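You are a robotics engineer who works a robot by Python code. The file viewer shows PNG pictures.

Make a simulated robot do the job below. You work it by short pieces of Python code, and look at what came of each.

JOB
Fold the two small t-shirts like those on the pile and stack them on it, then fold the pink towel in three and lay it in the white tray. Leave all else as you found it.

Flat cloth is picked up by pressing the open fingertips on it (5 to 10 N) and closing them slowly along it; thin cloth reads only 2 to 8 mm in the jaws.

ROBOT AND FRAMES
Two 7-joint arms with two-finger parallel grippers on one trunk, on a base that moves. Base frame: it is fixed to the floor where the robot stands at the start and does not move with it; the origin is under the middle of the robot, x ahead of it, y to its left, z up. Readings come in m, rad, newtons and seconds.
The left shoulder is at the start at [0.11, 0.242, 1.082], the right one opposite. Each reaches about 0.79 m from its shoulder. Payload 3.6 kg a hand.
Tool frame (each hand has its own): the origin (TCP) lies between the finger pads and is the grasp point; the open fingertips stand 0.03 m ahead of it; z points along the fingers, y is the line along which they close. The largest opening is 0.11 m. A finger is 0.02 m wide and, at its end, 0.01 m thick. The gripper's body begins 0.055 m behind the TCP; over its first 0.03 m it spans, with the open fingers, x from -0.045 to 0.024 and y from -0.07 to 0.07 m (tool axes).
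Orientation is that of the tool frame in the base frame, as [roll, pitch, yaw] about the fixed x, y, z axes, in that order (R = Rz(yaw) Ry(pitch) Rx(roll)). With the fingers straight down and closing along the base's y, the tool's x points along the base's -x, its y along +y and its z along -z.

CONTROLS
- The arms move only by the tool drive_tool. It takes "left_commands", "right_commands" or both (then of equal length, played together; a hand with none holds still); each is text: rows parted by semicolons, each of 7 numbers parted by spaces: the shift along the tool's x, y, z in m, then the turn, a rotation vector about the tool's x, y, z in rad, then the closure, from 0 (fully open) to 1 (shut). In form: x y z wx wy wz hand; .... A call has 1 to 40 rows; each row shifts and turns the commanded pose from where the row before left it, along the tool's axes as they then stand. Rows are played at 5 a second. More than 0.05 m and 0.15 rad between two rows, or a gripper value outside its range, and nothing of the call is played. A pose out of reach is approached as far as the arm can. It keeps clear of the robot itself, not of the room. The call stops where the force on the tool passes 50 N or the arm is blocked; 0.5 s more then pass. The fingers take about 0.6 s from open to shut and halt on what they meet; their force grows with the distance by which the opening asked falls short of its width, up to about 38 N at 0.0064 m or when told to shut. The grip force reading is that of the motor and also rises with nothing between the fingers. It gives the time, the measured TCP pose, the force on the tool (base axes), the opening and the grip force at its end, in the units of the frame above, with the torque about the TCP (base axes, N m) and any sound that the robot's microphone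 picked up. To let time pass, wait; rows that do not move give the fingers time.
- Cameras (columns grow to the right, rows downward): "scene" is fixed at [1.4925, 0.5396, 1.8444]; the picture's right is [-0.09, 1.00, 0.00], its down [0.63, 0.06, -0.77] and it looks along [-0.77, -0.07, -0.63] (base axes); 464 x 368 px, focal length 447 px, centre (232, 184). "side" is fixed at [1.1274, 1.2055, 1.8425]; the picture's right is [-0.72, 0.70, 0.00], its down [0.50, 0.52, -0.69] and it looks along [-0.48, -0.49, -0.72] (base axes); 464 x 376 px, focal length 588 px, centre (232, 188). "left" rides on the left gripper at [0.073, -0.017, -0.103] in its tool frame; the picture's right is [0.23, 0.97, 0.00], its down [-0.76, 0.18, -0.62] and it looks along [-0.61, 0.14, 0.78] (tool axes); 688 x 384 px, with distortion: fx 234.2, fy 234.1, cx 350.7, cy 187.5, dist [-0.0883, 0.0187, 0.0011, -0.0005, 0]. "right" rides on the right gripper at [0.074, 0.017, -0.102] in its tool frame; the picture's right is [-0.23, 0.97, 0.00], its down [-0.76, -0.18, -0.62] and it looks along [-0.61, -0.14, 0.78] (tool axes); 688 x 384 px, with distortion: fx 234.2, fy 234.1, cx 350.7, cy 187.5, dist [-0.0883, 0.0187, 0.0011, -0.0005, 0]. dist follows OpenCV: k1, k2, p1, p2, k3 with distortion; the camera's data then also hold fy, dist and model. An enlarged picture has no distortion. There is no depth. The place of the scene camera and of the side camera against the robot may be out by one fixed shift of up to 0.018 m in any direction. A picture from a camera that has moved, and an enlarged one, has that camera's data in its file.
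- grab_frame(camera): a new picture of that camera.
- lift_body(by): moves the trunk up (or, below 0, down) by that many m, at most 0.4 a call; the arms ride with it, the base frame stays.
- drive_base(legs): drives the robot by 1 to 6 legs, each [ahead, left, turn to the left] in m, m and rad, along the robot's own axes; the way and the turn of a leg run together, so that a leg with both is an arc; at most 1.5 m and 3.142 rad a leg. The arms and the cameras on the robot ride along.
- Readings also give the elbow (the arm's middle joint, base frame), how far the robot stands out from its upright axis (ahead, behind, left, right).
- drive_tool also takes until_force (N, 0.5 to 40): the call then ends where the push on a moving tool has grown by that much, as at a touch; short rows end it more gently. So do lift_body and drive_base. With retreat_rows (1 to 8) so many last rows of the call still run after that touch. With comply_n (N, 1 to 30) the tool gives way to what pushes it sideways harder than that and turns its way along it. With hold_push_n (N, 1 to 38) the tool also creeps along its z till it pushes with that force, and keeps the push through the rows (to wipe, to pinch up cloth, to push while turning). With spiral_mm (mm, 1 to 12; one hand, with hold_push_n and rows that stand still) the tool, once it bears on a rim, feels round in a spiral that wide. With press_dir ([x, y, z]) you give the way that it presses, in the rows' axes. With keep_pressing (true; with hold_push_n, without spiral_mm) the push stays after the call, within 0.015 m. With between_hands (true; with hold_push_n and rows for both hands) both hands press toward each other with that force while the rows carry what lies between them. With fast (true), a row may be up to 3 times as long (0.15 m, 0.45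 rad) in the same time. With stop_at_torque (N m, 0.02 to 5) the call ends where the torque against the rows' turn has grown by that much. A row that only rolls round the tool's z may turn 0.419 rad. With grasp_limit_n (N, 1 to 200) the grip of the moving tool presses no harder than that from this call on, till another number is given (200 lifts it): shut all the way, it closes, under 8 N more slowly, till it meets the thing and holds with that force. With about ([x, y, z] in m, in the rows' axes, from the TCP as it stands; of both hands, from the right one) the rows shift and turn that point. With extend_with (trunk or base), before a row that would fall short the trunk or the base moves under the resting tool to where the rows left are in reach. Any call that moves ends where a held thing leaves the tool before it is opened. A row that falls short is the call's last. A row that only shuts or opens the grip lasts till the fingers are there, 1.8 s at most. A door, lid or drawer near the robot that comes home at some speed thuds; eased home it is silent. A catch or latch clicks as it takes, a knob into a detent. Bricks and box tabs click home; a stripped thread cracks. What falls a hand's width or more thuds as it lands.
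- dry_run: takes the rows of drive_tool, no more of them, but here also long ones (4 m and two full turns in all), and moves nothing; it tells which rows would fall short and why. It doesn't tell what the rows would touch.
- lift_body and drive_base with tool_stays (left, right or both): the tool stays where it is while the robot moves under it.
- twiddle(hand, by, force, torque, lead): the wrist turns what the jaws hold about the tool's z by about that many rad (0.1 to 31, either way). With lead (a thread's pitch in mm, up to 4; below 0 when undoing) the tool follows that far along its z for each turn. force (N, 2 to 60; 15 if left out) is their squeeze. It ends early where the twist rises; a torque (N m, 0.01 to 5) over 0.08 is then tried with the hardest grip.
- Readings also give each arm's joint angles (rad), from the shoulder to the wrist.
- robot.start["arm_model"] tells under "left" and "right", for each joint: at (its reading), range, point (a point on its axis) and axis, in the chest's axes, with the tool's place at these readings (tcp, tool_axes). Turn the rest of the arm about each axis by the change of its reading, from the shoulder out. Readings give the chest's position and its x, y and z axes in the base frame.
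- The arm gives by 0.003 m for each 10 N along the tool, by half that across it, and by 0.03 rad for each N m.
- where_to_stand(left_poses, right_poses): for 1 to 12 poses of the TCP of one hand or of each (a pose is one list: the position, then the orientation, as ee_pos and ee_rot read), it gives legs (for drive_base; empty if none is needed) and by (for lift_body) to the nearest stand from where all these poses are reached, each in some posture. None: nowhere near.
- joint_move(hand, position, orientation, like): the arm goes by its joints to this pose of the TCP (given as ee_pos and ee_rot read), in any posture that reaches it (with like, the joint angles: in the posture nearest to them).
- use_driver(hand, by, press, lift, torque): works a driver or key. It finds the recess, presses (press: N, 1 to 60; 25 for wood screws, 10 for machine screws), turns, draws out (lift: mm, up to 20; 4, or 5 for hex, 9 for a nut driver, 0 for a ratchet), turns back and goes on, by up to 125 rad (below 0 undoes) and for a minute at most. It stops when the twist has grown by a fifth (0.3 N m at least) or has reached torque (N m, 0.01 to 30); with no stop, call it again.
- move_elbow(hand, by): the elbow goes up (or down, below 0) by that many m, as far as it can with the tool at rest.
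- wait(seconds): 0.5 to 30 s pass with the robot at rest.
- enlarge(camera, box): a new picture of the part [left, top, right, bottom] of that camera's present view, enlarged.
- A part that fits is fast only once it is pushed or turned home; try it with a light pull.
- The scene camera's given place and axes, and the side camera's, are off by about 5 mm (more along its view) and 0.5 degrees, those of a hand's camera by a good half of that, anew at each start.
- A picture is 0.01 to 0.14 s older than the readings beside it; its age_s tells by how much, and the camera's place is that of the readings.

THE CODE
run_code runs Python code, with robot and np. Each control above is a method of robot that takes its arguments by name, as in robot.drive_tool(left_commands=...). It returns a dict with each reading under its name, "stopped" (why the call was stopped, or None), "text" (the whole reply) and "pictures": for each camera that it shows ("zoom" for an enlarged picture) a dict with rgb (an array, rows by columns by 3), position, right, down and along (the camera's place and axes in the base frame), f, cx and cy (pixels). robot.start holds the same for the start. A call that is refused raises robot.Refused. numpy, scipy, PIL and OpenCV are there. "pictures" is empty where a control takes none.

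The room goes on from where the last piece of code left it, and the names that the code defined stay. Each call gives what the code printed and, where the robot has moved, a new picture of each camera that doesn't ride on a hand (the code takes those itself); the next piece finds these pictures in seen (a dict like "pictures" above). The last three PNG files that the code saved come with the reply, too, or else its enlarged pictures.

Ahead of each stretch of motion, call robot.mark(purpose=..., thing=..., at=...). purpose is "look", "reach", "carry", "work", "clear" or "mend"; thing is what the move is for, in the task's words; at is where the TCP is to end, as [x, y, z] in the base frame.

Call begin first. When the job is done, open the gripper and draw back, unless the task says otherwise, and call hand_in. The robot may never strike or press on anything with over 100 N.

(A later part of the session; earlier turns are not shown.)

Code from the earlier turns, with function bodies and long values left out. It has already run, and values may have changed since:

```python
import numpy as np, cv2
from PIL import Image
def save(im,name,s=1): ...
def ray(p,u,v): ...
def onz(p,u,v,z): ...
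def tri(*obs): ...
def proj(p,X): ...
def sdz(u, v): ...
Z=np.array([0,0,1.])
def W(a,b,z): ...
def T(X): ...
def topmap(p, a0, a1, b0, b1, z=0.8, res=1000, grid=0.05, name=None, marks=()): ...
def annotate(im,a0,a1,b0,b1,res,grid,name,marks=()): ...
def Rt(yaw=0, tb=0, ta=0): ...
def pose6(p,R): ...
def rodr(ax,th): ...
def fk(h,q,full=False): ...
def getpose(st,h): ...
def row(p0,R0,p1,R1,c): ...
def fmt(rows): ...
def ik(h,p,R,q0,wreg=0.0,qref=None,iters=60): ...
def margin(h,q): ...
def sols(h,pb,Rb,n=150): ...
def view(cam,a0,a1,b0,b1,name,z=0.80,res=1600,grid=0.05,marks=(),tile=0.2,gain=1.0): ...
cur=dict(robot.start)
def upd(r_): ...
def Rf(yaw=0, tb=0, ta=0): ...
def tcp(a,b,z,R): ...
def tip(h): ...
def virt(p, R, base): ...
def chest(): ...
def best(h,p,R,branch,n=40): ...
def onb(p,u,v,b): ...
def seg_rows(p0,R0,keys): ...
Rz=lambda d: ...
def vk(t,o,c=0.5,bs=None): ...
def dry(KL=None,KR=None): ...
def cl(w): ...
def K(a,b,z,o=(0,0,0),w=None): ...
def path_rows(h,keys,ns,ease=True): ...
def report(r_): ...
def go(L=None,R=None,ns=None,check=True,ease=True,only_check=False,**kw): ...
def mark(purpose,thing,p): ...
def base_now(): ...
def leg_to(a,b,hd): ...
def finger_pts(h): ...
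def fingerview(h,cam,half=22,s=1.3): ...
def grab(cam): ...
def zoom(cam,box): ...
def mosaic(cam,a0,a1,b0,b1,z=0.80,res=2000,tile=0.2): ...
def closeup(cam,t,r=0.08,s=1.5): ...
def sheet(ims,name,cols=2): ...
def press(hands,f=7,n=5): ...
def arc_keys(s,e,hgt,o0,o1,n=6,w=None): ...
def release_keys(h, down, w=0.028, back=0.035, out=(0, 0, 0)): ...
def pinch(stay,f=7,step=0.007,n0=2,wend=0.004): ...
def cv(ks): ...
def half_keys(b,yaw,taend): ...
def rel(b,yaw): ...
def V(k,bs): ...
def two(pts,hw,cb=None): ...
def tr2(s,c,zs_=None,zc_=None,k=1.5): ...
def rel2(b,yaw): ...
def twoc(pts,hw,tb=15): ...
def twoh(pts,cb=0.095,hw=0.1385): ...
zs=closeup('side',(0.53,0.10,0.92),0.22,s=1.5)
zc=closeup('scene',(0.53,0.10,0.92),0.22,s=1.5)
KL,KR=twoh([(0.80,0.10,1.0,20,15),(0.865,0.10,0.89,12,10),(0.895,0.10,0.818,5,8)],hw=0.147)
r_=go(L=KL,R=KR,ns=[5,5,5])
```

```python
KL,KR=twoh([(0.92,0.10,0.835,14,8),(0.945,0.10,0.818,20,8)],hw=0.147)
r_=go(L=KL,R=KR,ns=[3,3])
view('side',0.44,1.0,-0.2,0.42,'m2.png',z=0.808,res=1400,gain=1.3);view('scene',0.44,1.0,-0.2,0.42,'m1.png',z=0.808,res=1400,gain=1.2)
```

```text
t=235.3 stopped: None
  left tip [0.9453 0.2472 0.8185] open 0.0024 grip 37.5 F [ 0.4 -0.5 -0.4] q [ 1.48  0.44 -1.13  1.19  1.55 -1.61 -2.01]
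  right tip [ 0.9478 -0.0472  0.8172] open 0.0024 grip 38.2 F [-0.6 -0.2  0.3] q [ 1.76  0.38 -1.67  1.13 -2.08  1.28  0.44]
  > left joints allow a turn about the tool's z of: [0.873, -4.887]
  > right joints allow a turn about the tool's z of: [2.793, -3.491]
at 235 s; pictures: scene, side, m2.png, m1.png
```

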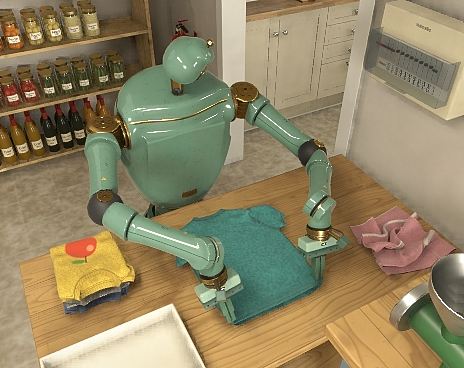

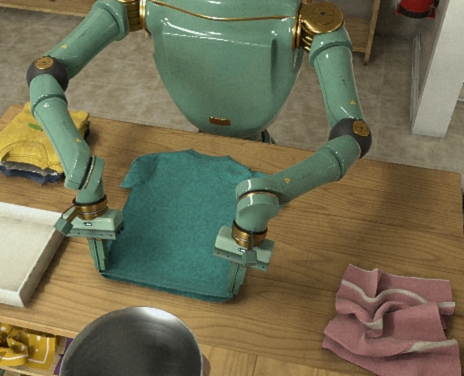

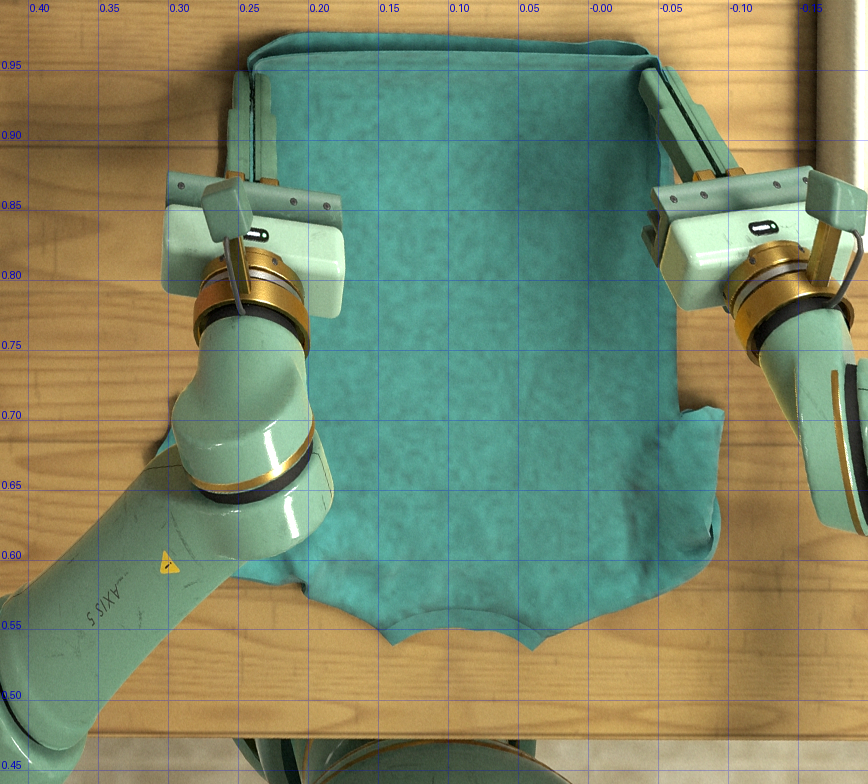

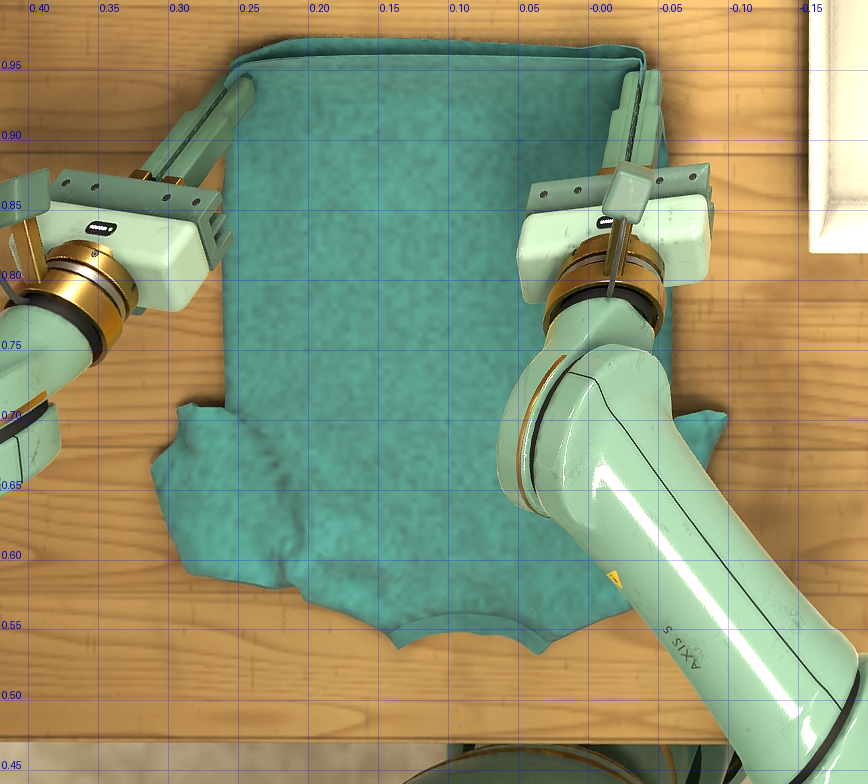

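```python
for bs in ((0.245,0.14,0),(0.245,0.16,0),(0.25,0.18,0)):
  for oe in ((0,18,32),(0,10,35)):
    KL=[K(0.945,0.247,0.818,(0,-8,20)),K(0.945,0.247,0.818,(0,-8,20)),K(0.945,0.19,0.86,(0,5,28)),K(0.945,0.139,0.817,oe)]
    KR=[K(0.72,0.05,0.90),K(0.617,0.292,0.805),K(0.617,0.19,0.88,(0,15,0)),K(0.617,0.104,0.818,(0,33,0))]
    print(bs,oe);dry([V(k,bs) for k in KL],[V(k,bs) for k in KR])
```

```text
(0.245, 0.14, 0) (0, 18, 32)
every row is in reach
(0.245, 0.14, 0) (0, 10, 35)
every row is in reach
(0.245, 0.16, 0) (0, 18, 32)
every row is in reach
(0.245, 0.16, 0) (0, 10, 35)
every row is in reach
(0.25, 0.18, 0) (0, 18, 32)
every row is in reach
(0.25, 0.18, 0) (0, 10, 35)
every row is in reach
at 235 s; pictures: scene, side
```

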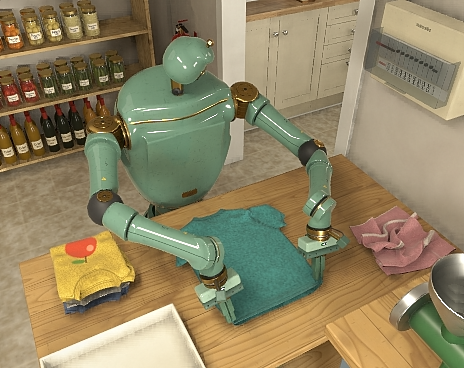

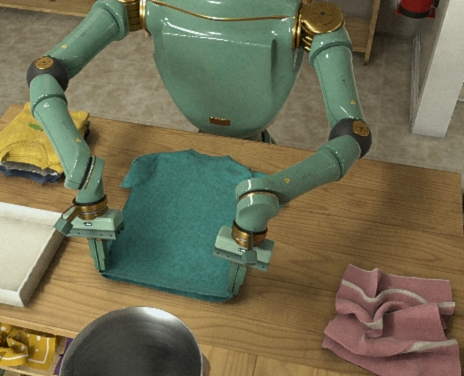

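```python
mark('reach','teal t-shirt',tcp(0.62,-0.08,0.806,Rf()))
KL=release_keys('left',(0,1),w=0.028,back=0.02,out=(0,0.02,0))
KL[0]=(KL[0][0]-0.004*Z,KL[0][1],KL[0][2])
KL+=[K(0.82,0.25,0.89,(0,0,8),w=0.045),K(0.66,0.12,0.90),K(0.615,-0.075,0.87)]
r_=go(L=KL,ns=[3,3,5,6,7])
view('side',0.5,0.8,-0.16,0.36,'m2.png',z=0.808,res=2200,gain=1.3,grid=0.02)
topmap(zoom('left',[170,0,560,260]),0.52,0.74,-0.16,0.06,z=0.815,res=3500,grid=0.02,name='m1.png')
sheet([np.clip(x*1.3,0,255).astype(np.uint8) for x in(closeup('side',(0.64,0.28,0.81),0.08)[0],closeup('scene',(0.64,0.28,0.81),0.08)[0],closeup('side',(0.64,-0.07,0.81),0.08)[0],closeup('scene',(0.64,-0.07,0.81),0.08)[0])],'a.png')
```

```text
t=240.5 stopped: None
  left tip [ 0.6157 -0.076   0.8698] open 0.0443 grip 0.0 F [1.  0.1 0.2] q [ 1.82 -0.26 -1.55  1.49  2.21 -1.95 -0.75]
  right tip [ 0.9476 -0.0473  0.8174] open 0.0024 grip 38.1 F [-0.7 -0.1  0.4] q [ 1.76  0.38 -1.67  1.13 -2.08  1.28  0.44]
  > left joints allow a turn about the tool's z of: [2.793, -4.189]
at 241 s; pictures: scene, side, m2.png, m1.png, a.png
```

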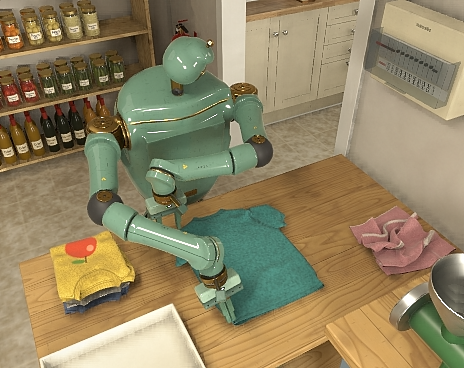

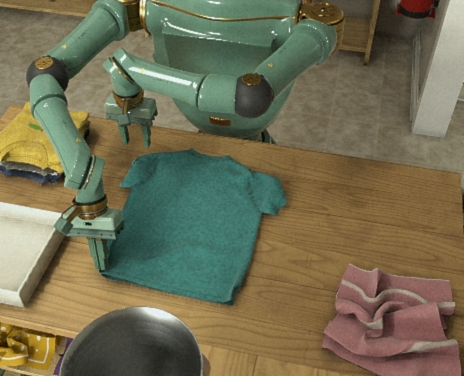

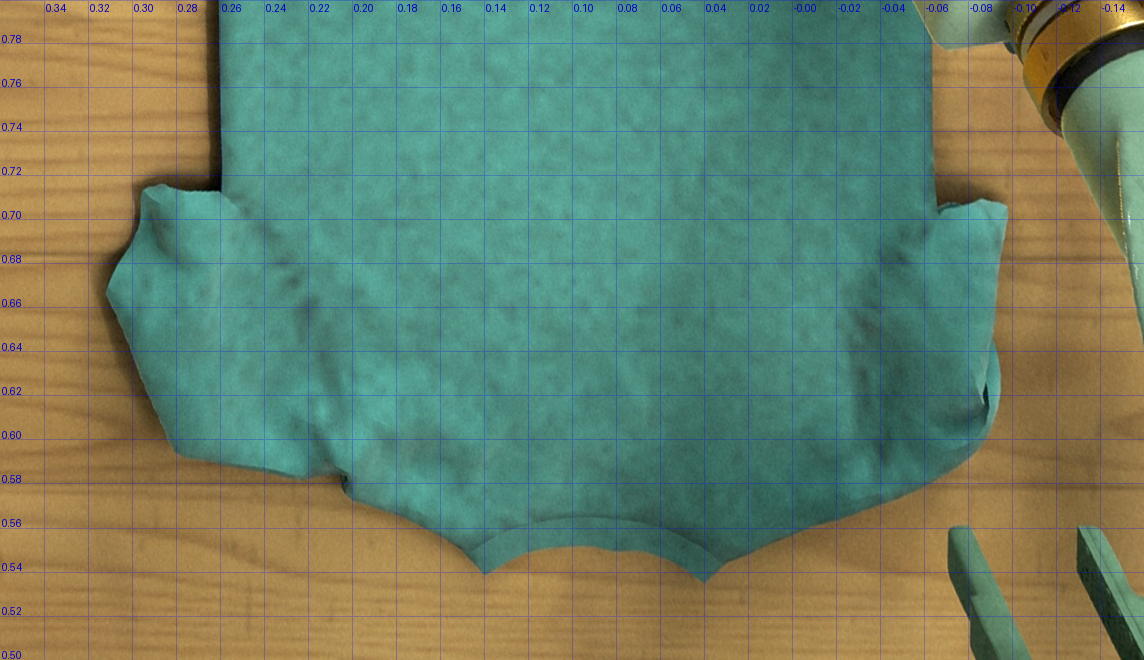

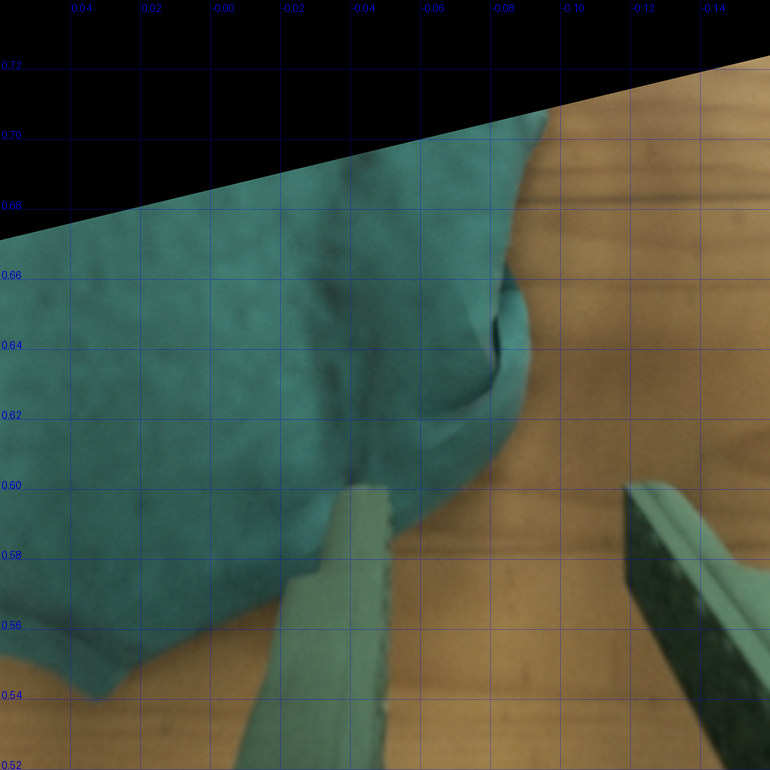

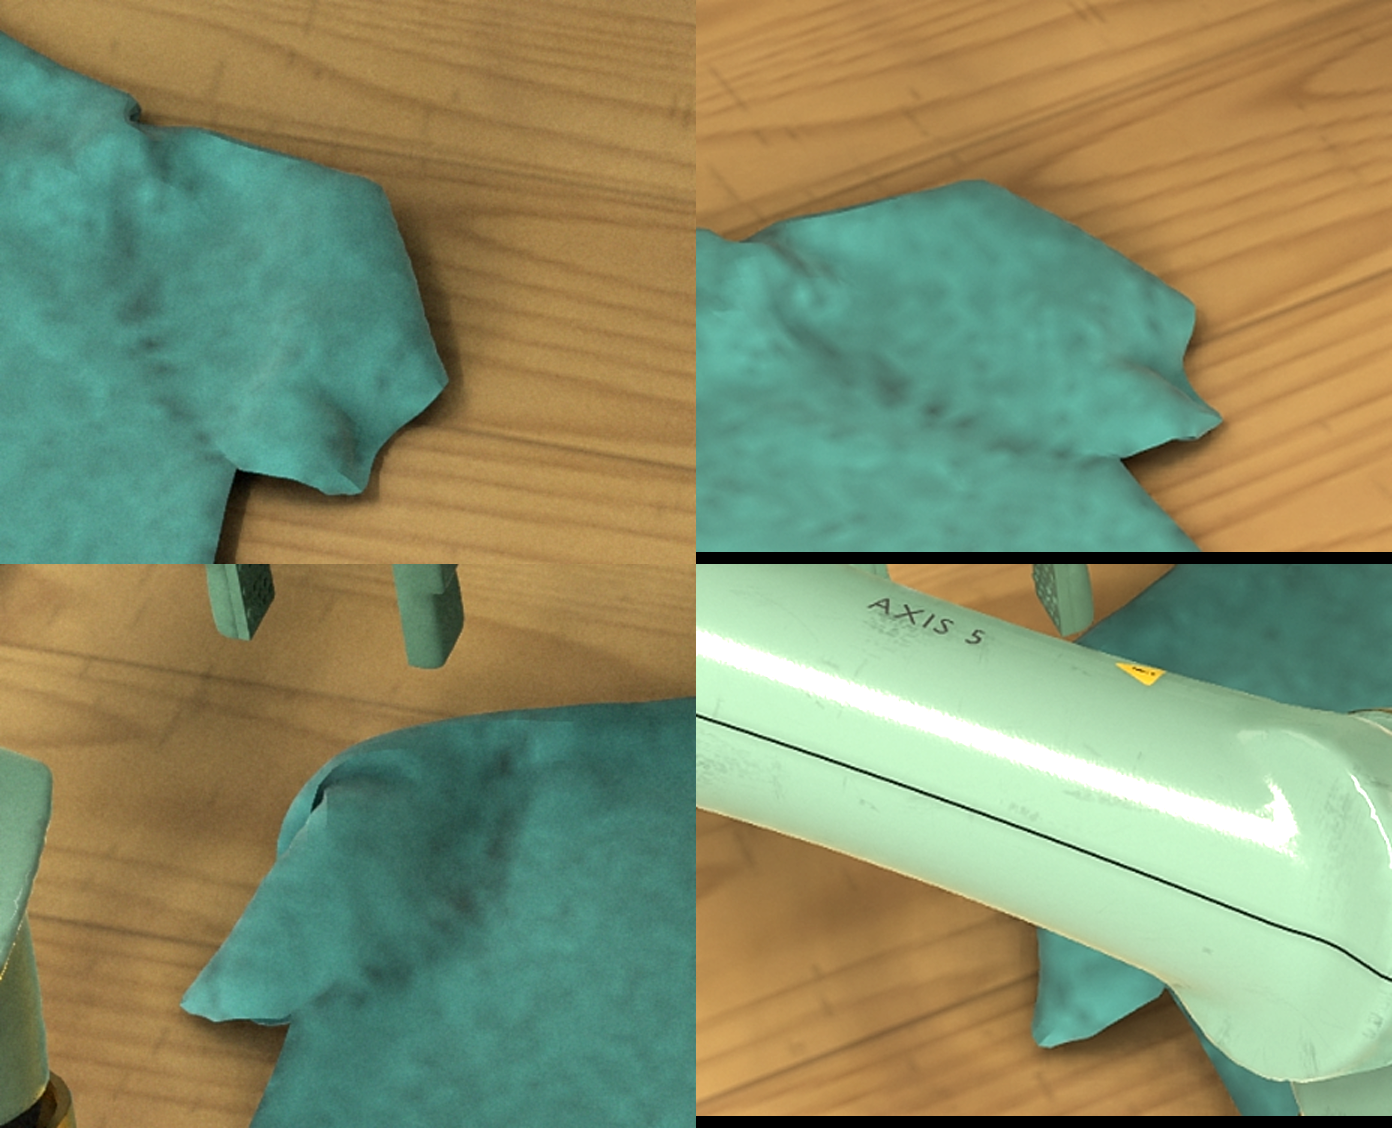

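```python
r_=go(L=[K(0.622,-0.088,0.812)],ns=[5])
if r_:
    a1=zoom('left',[200,20,540,240])['rgb']
    r_=pinch({'left':(0,1)},n0=4,wend=0.005)
    a2=zoom('left',[200,20,540,240])['rgb']
    b0=tip('left')[1];be=2*(0.004-0.006)-b0
    KL=arc_keys(tip('left'),(0.622,be,0.821),0.052,(0,0,0),(0,-33,0),w=0)
    KR=arc_keys(tip('right'),(0.946,0.056,0.817),0.036,(0,8,20),(0,-18,32),w=0)
    mark('work','teal t-shirt',KL[-1][0])
    r_=go(L=KL,R=KR,ns=[3]*6)
    view('side',0.48,1.02,-0.1,0.35,'m2.png',z=0.808,gain=1.3);view('scene',0.48,1.02,-0.1,0.35,'m1.png',z=0.808,gain=1.2)
    sheet([np.array(Image.open('m1.png')),np.array(Image.open('m2.png'))],'m2.png')
    sheet([a1,a2,zoom('left',[200,20,540,240])['rgb'],grab('right')['rgb']],'m1.png')
```

```text
t=242.0 stopped: None
  left tip [ 0.6229 -0.0879  0.8124] open 0.0443 grip 0.1 F [0.9 0.  0.5] q [ 1.68 -0.3  -1.61  1.41  2.04 -1.88 -0.83]
  right tip [ 0.9476 -0.0473  0.8175] open 0.0024 grip 38.0 F [-0.7 -0.1  0.4] q [ 1.76  0.38 -1.67  1.13 -2.08  1.28  0.44]
  > left joints allow a turn about the tool's z of: [2.443, -4.189]
t=244.6 stopped: None
  left tip [ 0.6221 -0.069   0.8037] open 0.0028 grip 38.1 F [ 0.9 -1.5  6.8] q [ 1.66 -0.22 -1.62  1.5   2.01 -1.86 -0.82]
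  right tip [ 0.9478 -0.0474  0.8177] open 0.0024 grip 38.0 F [-0.6 -0.2  0.1] q [ 1.76  0.38 -1.67  1.13 -2.08  1.28  0.44]
  > left joints allow a turn about the tool's z of: [2.443, -4.189]
t=248.5 stopped: None
  left tip [0.6219 0.0658 0.819 ] open 0.0026 grip 38.0 F [ 1.9 -0.  -0.9] q [ 1.27  0.57 -1.3   2.23  1.61 -1.47 -1.18]
  right tip [0.9459 0.0562 0.8169] open 0.0024 grip 37.8 F [0.2 0.5 0.8] q [ 1.82 -0.14 -1.97  0.86 -2.42  1.52  0.73]
  > left joints allow a turn about the tool's z of: [1.745, -4.189]
  > right joints allow a turn about the tool's z of: [2.443, -3.84]
at 249 s; pictures: scene, side, m2.png, m1.png
```

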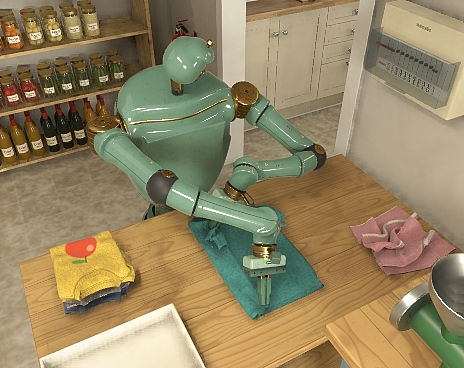

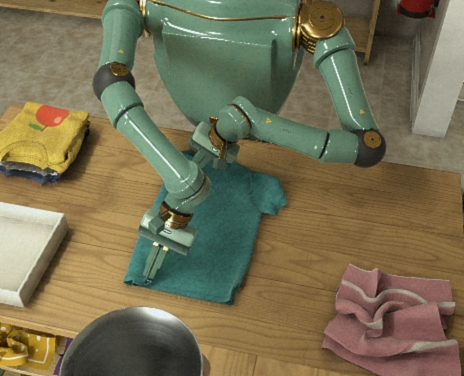

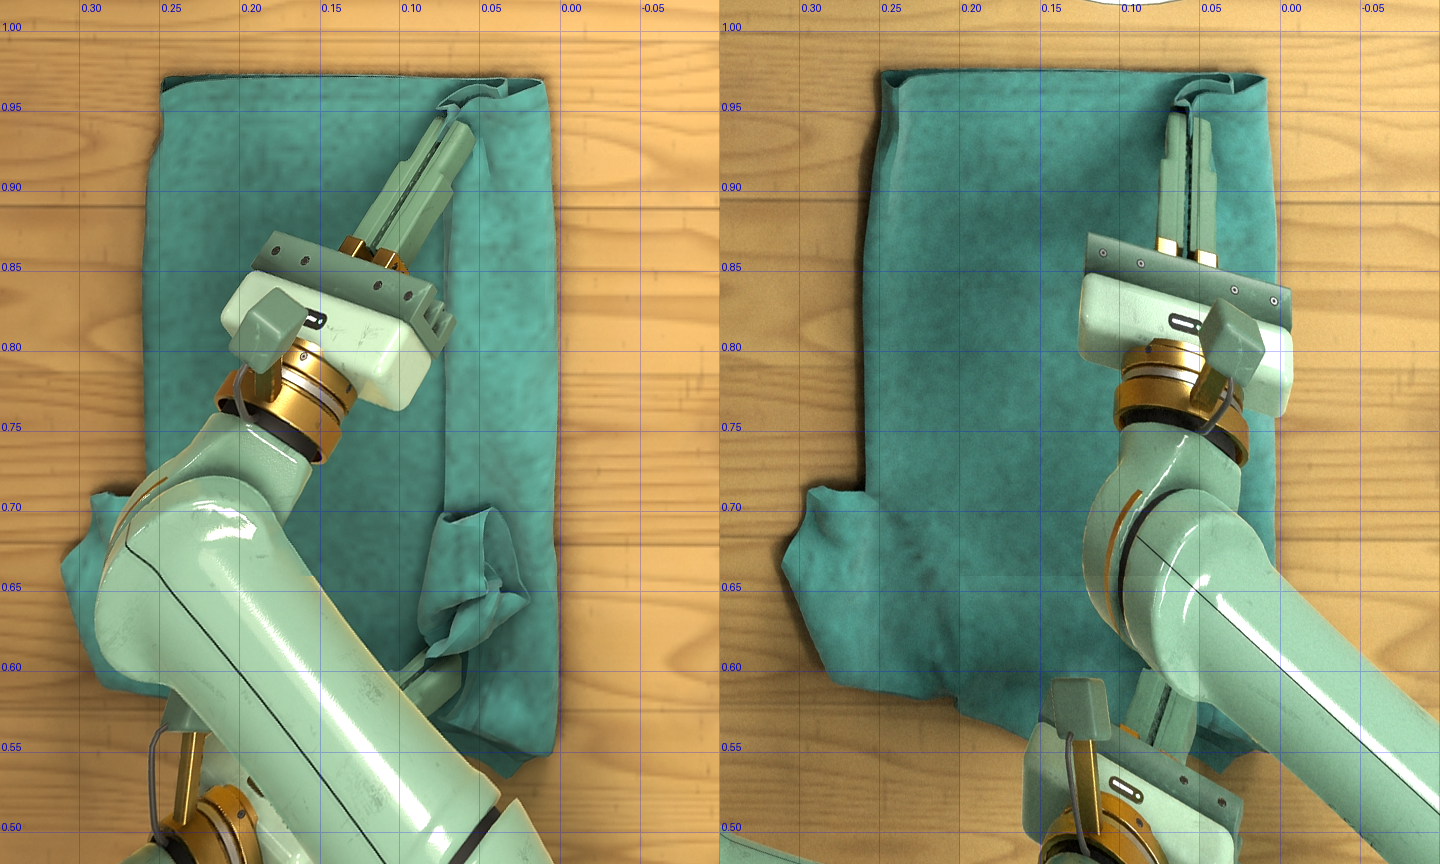

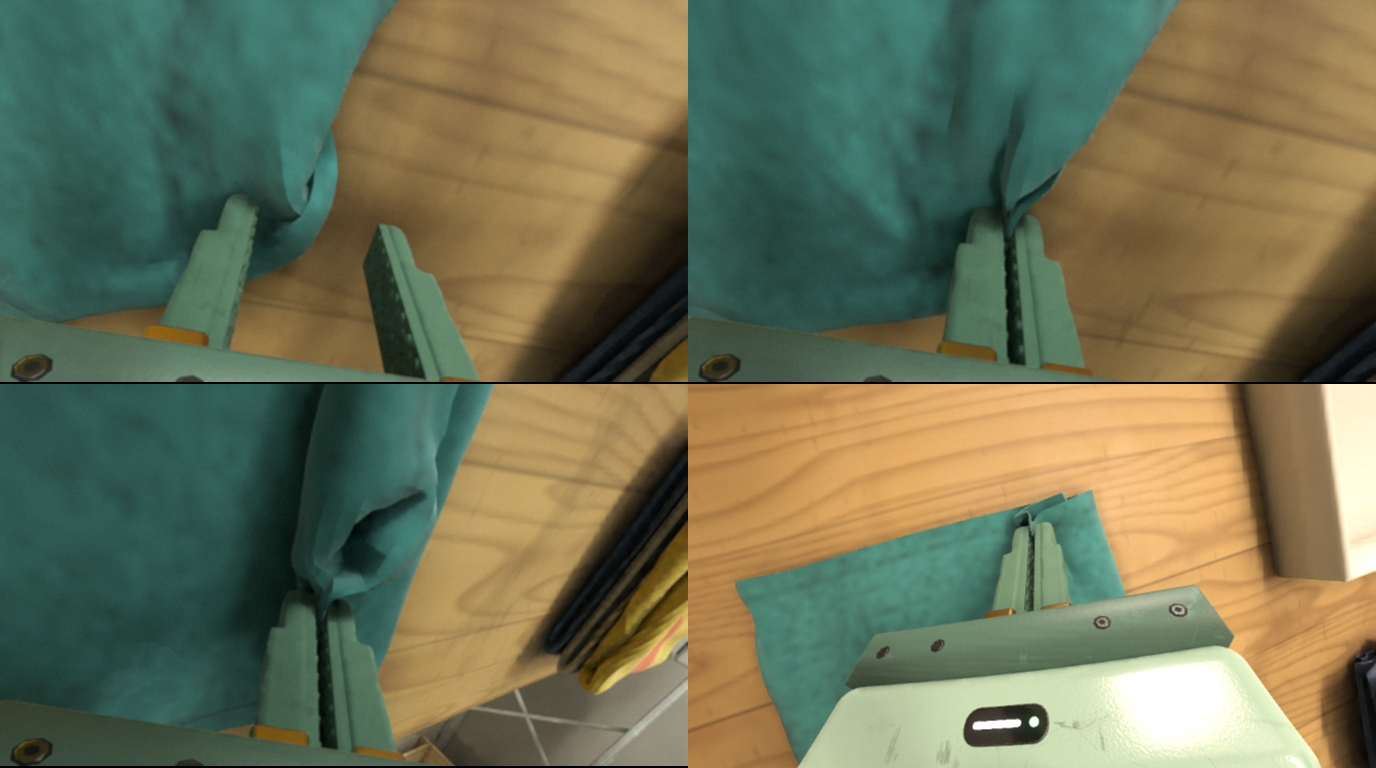

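```python
mark('clear','teal t-shirt',tcp(0.63,0.10,0.88,Rf()))
RL=release_keys('left',(0,1),w=0.032,out=(0,0.012,-0.003));RR=release_keys('right',(0,1),back=0.028,out=(0,0.014,-0.004))
RL.append(K(0.62,0.10,0.885,(0,-10,0),w=0.04));RR.append(K(0.86,-0.05,0.90,(0,0,15),w=0.045))
r_=go(L=RL,R=RR,ns=[4,3,6])
zs=closeup('side',(0.65,0.06,0.82),0.075,s=1.5);zc=closeup('scene',(0.65,0.06,0.82),0.075,s=1.5)
sheet([np.clip(x*1.4,0,255).astype(np.uint8) for x in(zs[0],zc[0],zoom('left',[250,0,560,200])['rgb'])],'a.png')
view('side',0.5,0.8,-0.05,0.2,'m2.png',z=0.82,gain=1.4,res=2400,grid=0.02);view('scene',0.5,0.8,-0.05,0.2,'m1.png',z=0.82,gain=1.3,res=2400,grid=0.02)
sheet([np.array(Image.open('m1.png')),np.array(Image.open('m2.png'))],'m2.png')
```

```text
t=251.6 stopped: None
  left tip [0.6207 0.1002 0.8841] open 0.0395 grip 0.2 F [ 0.8  0.3 -0.6] q [ 1.77  0.44 -1.46  2.18  2.12 -1.81 -0.83]
  right tip [ 0.8597 -0.0493  0.8999] open 0.0454 grip 0.1 F [ 0.  -0.5  0.4] q [ 2.01  0.48 -1.75  1.54 -2.12  1.62  0.6 ]
  > left joints allow a turn about the tool's z of: [2.793, -5.061]
  > right joints allow a turn about the tool's z of: [2.793, -3.665]
at 252 s; pictures: scene, side, a.png, m1.png, m2.png
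```

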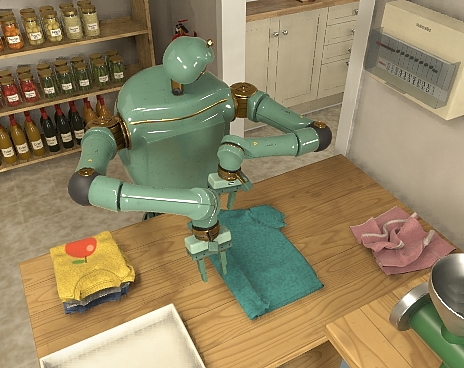

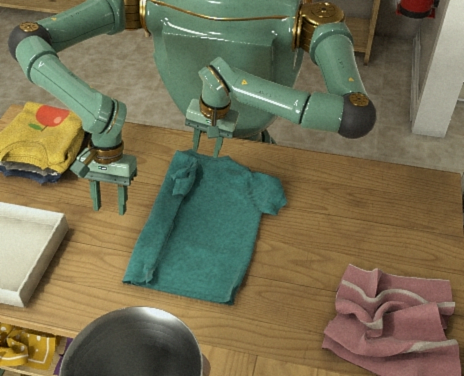

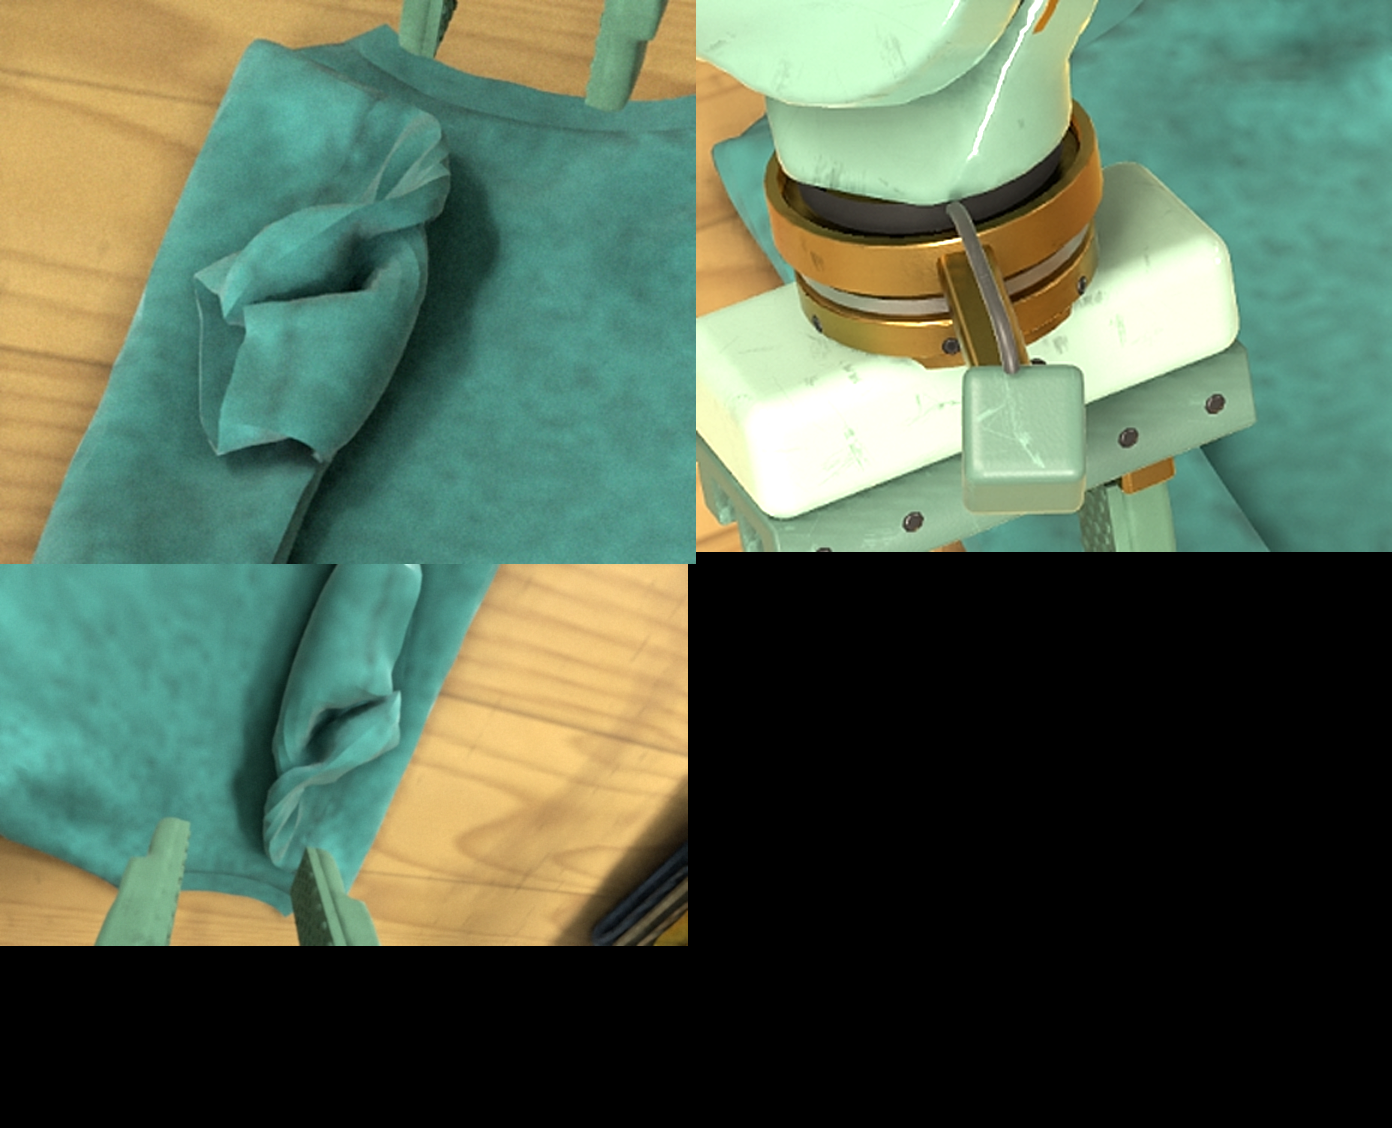

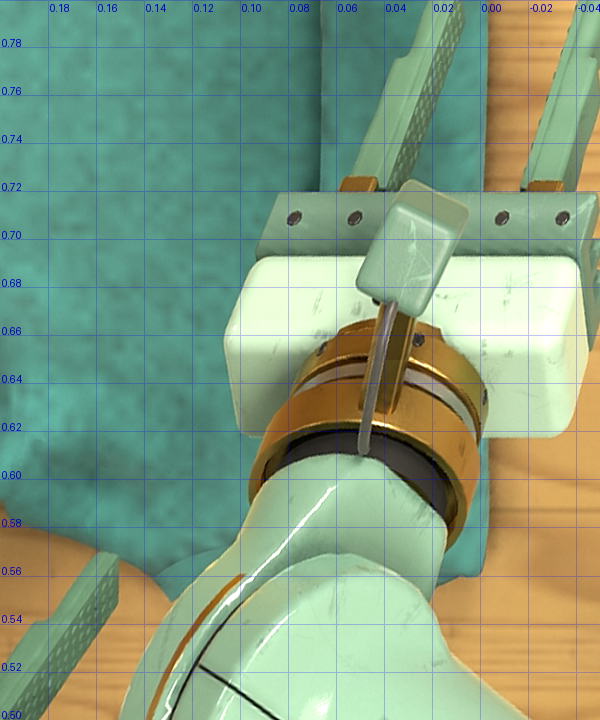

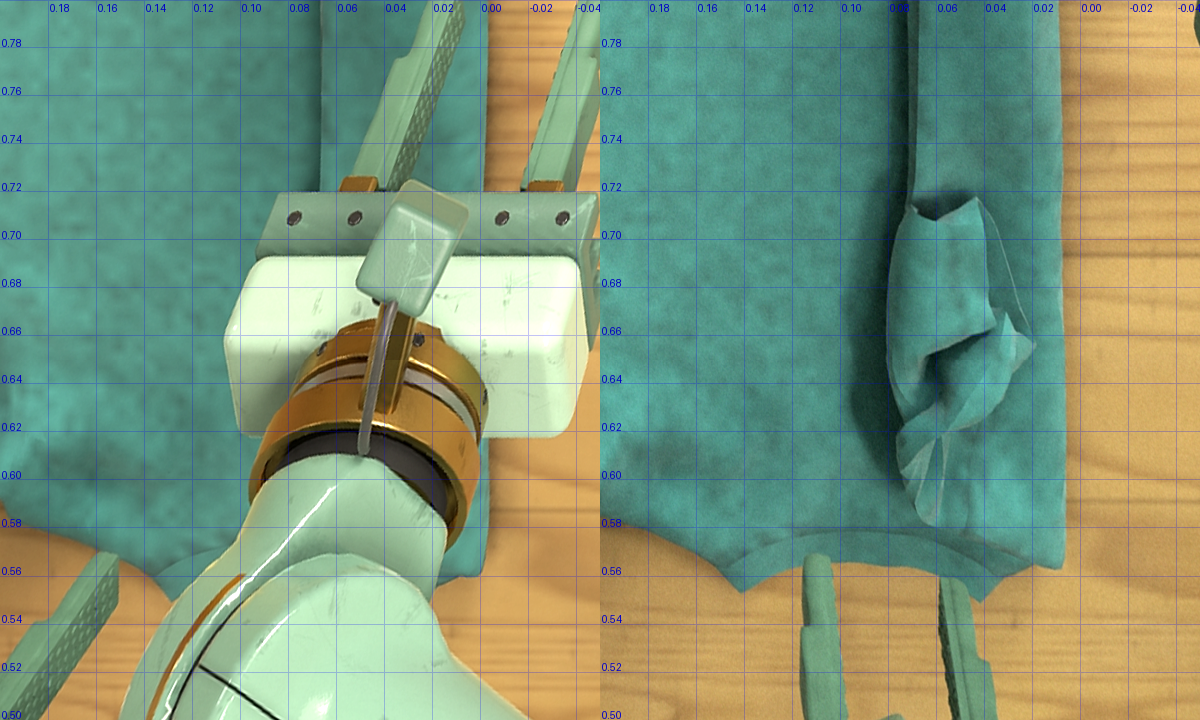

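```python
zl=zoom('left',[250,0,560,200])
def tsl(s,l): 
    X,e=tri((zs[1],s[0]/1.5,s[1]/1.5),(zl,l[0],l[1]-564));return T(X).round(4),e
print(tsl((196,272),(398,731)),tsl((228,322),(400,692)),tsl((246,305),(392,680)),tsl((370,289),(308,750)),tsl((438,118),(275,862)))
save(np.clip(zoom('left',[350,10,460,150])['rgb']*1.4,0,255).astype(np.uint8),'a.png',1.5)
```

```text
(array([0.6665, 0.0242, 0.8306]), [0.0016, 0.0016]) (array([0.682 , 0.0358, 0.8326]), [0.0012, 0.0012]) (array([0.6852, 0.0442, 0.8418]), [0.0012, 0.0012]) (array([0.6492, 0.0633, 0.8195]), [0.0025, 0.0025]) (array([0.597 , 0.0686, 0.8363]), [0.003, 0.003])
at 252 s; pictures: a.png
```

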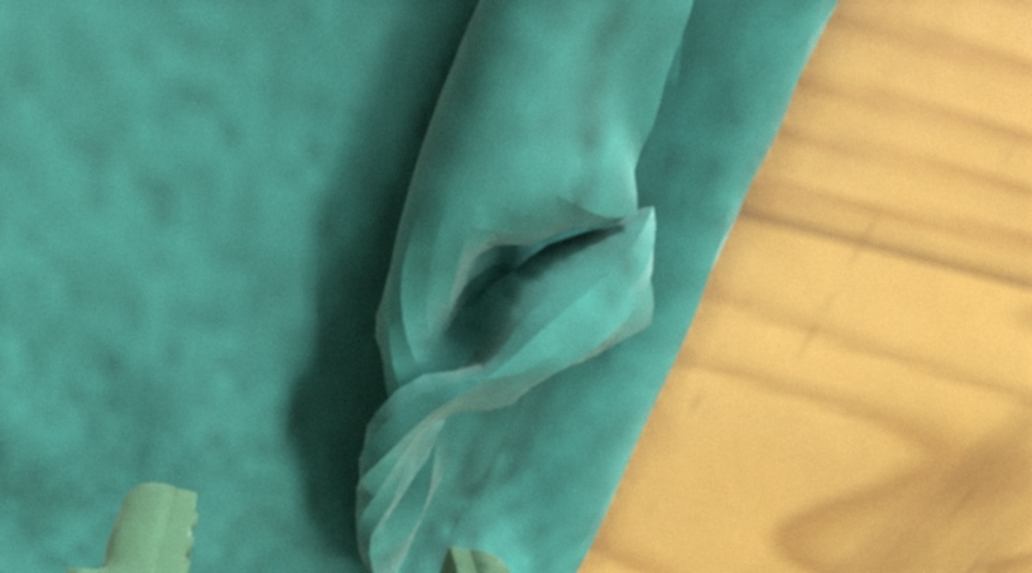

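```python
mark('mend','teal t-shirt',tcp(0.655,0.145,0.82,Rf(-70,-30,0)))
r_=go(L=[K(0.665,0.045,0.875,(-55,0,0),w=0.046),K(0.671,0.039,0.821,(-70,0,0)),K(0.671,0.039,0.821,(-70,0,0),w=0),K(0.671,0.039,0.821,(-70,0,0),w=0)],ns=[8,5,4,2],ease=False)
a1=zoom('left',[200,20,540,240])['rgb']
if r_ and cur['left_opening']>0.0015:
    r_=go(L=[K(0.665,0.055,0.855,(-70,-8,0),w=0),K(0.657,0.105,0.856,(-70,-20,0)),K(0.652,0.142,0.824,(-70,-35,0))],ns=[3,3,4])
view('side',0.5,0.8,-0.05,0.3,'m2.png',z=0.812,gain=1.4,res=2200,grid=0.02)
sheet([a1,zoom('left',[200,20,540,240])['rgb']],'a.png')
```

```text
t=261.7 stopped: None
  left tip [0.67   0.0383 0.8207] open 0.0031 grip 18.1 F [0.9 0.5 0.5] q [ 1.51  0.1  -1.39  1.74  2.07 -2.2  -2.  ]
  right tip [ 0.86   -0.05    0.9003] open 0.0454 grip 0.0 F [-0.3 -0.9  0.9] q [ 2.01  0.48 -1.75  1.54 -2.12  1.62  0.59]
  > left joints allow a turn about the tool's z of: [1.222, -6.109]
t=264.1 stopped: None
  left tip [0.6531 0.1425 0.8242] open 0.0031 grip 18.7 F [ 1.7 -0.4 -0.9] q [ 0.9   0.66 -0.78  2.21  1.84 -1.77 -2.64]
  right tip [ 0.86   -0.05    0.9003] open 0.0454 grip 0.1 F [-0.2 -0.5  0.7] q [ 2.01  0.48 -1.75  1.54 -2.12  1.62  0.59]
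  > left joints allow a turn about the tool's z of: [0.349, -5.76]
at 264 s; pictures: scene, side, m2.png, a.png
```

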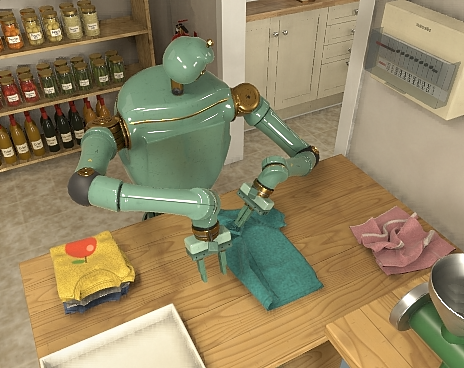

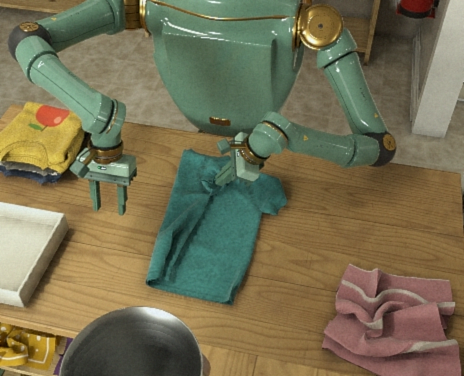

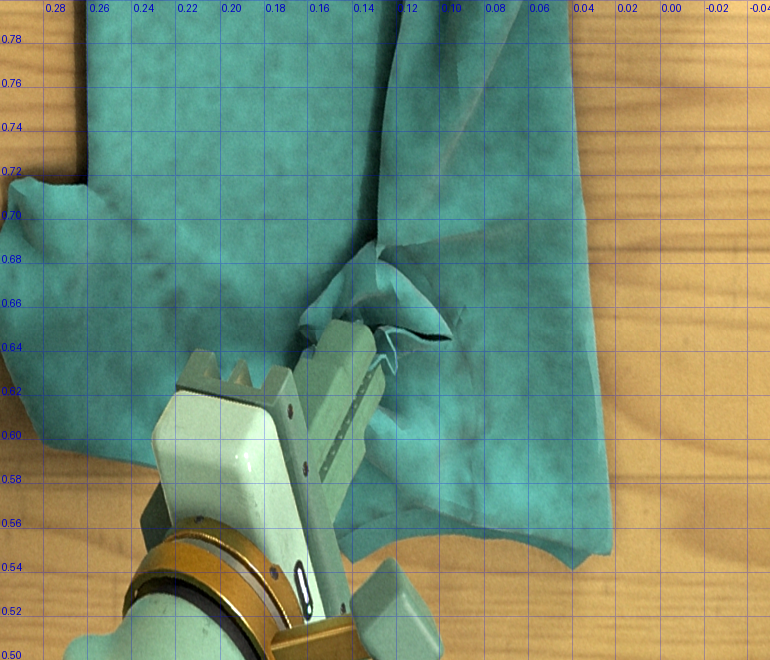

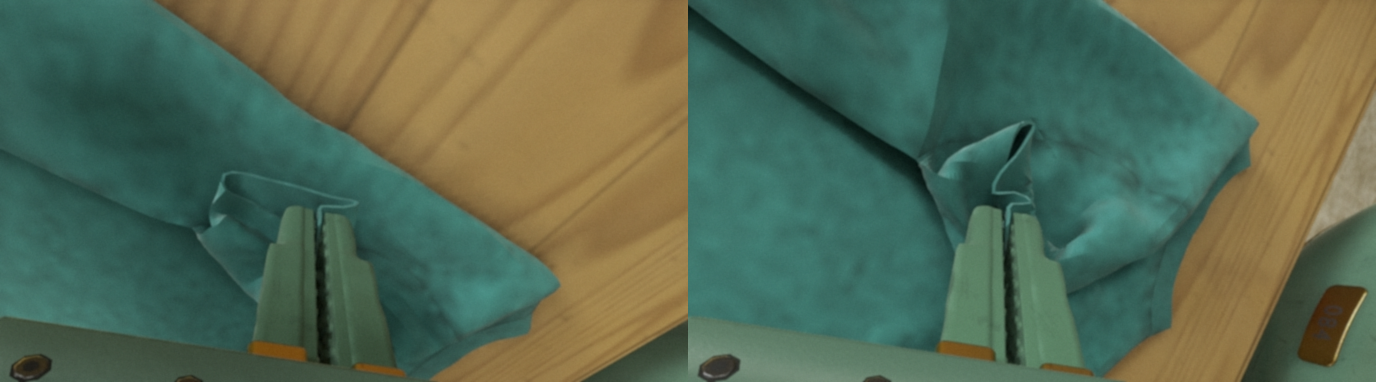

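```python
view('side',0.48,1.02,-0.1,0.35,'m2.png',z=0.808,gain=1.3);view('scene',0.48,1.02,-0.1,0.35,'m1.png',z=0.808,gain=1.2)
sheet([np.array(Image.open('m1.png')),np.array(Image.open('m2.png'))],'m2.png')
sheet([np.clip(x*1.4,0,255).astype(np.uint8) for x in(closeup('side',(0.65,0.12,0.82),0.07)[0],closeup('scene',(0.65,0.12,0.82),0.07)[0],zoom('left',[280,60,440,200])['rgb'],grab('right')['rgb'])],'m1.png')
```

```text
at 264 s; pictures: m2.png, m1.png
```

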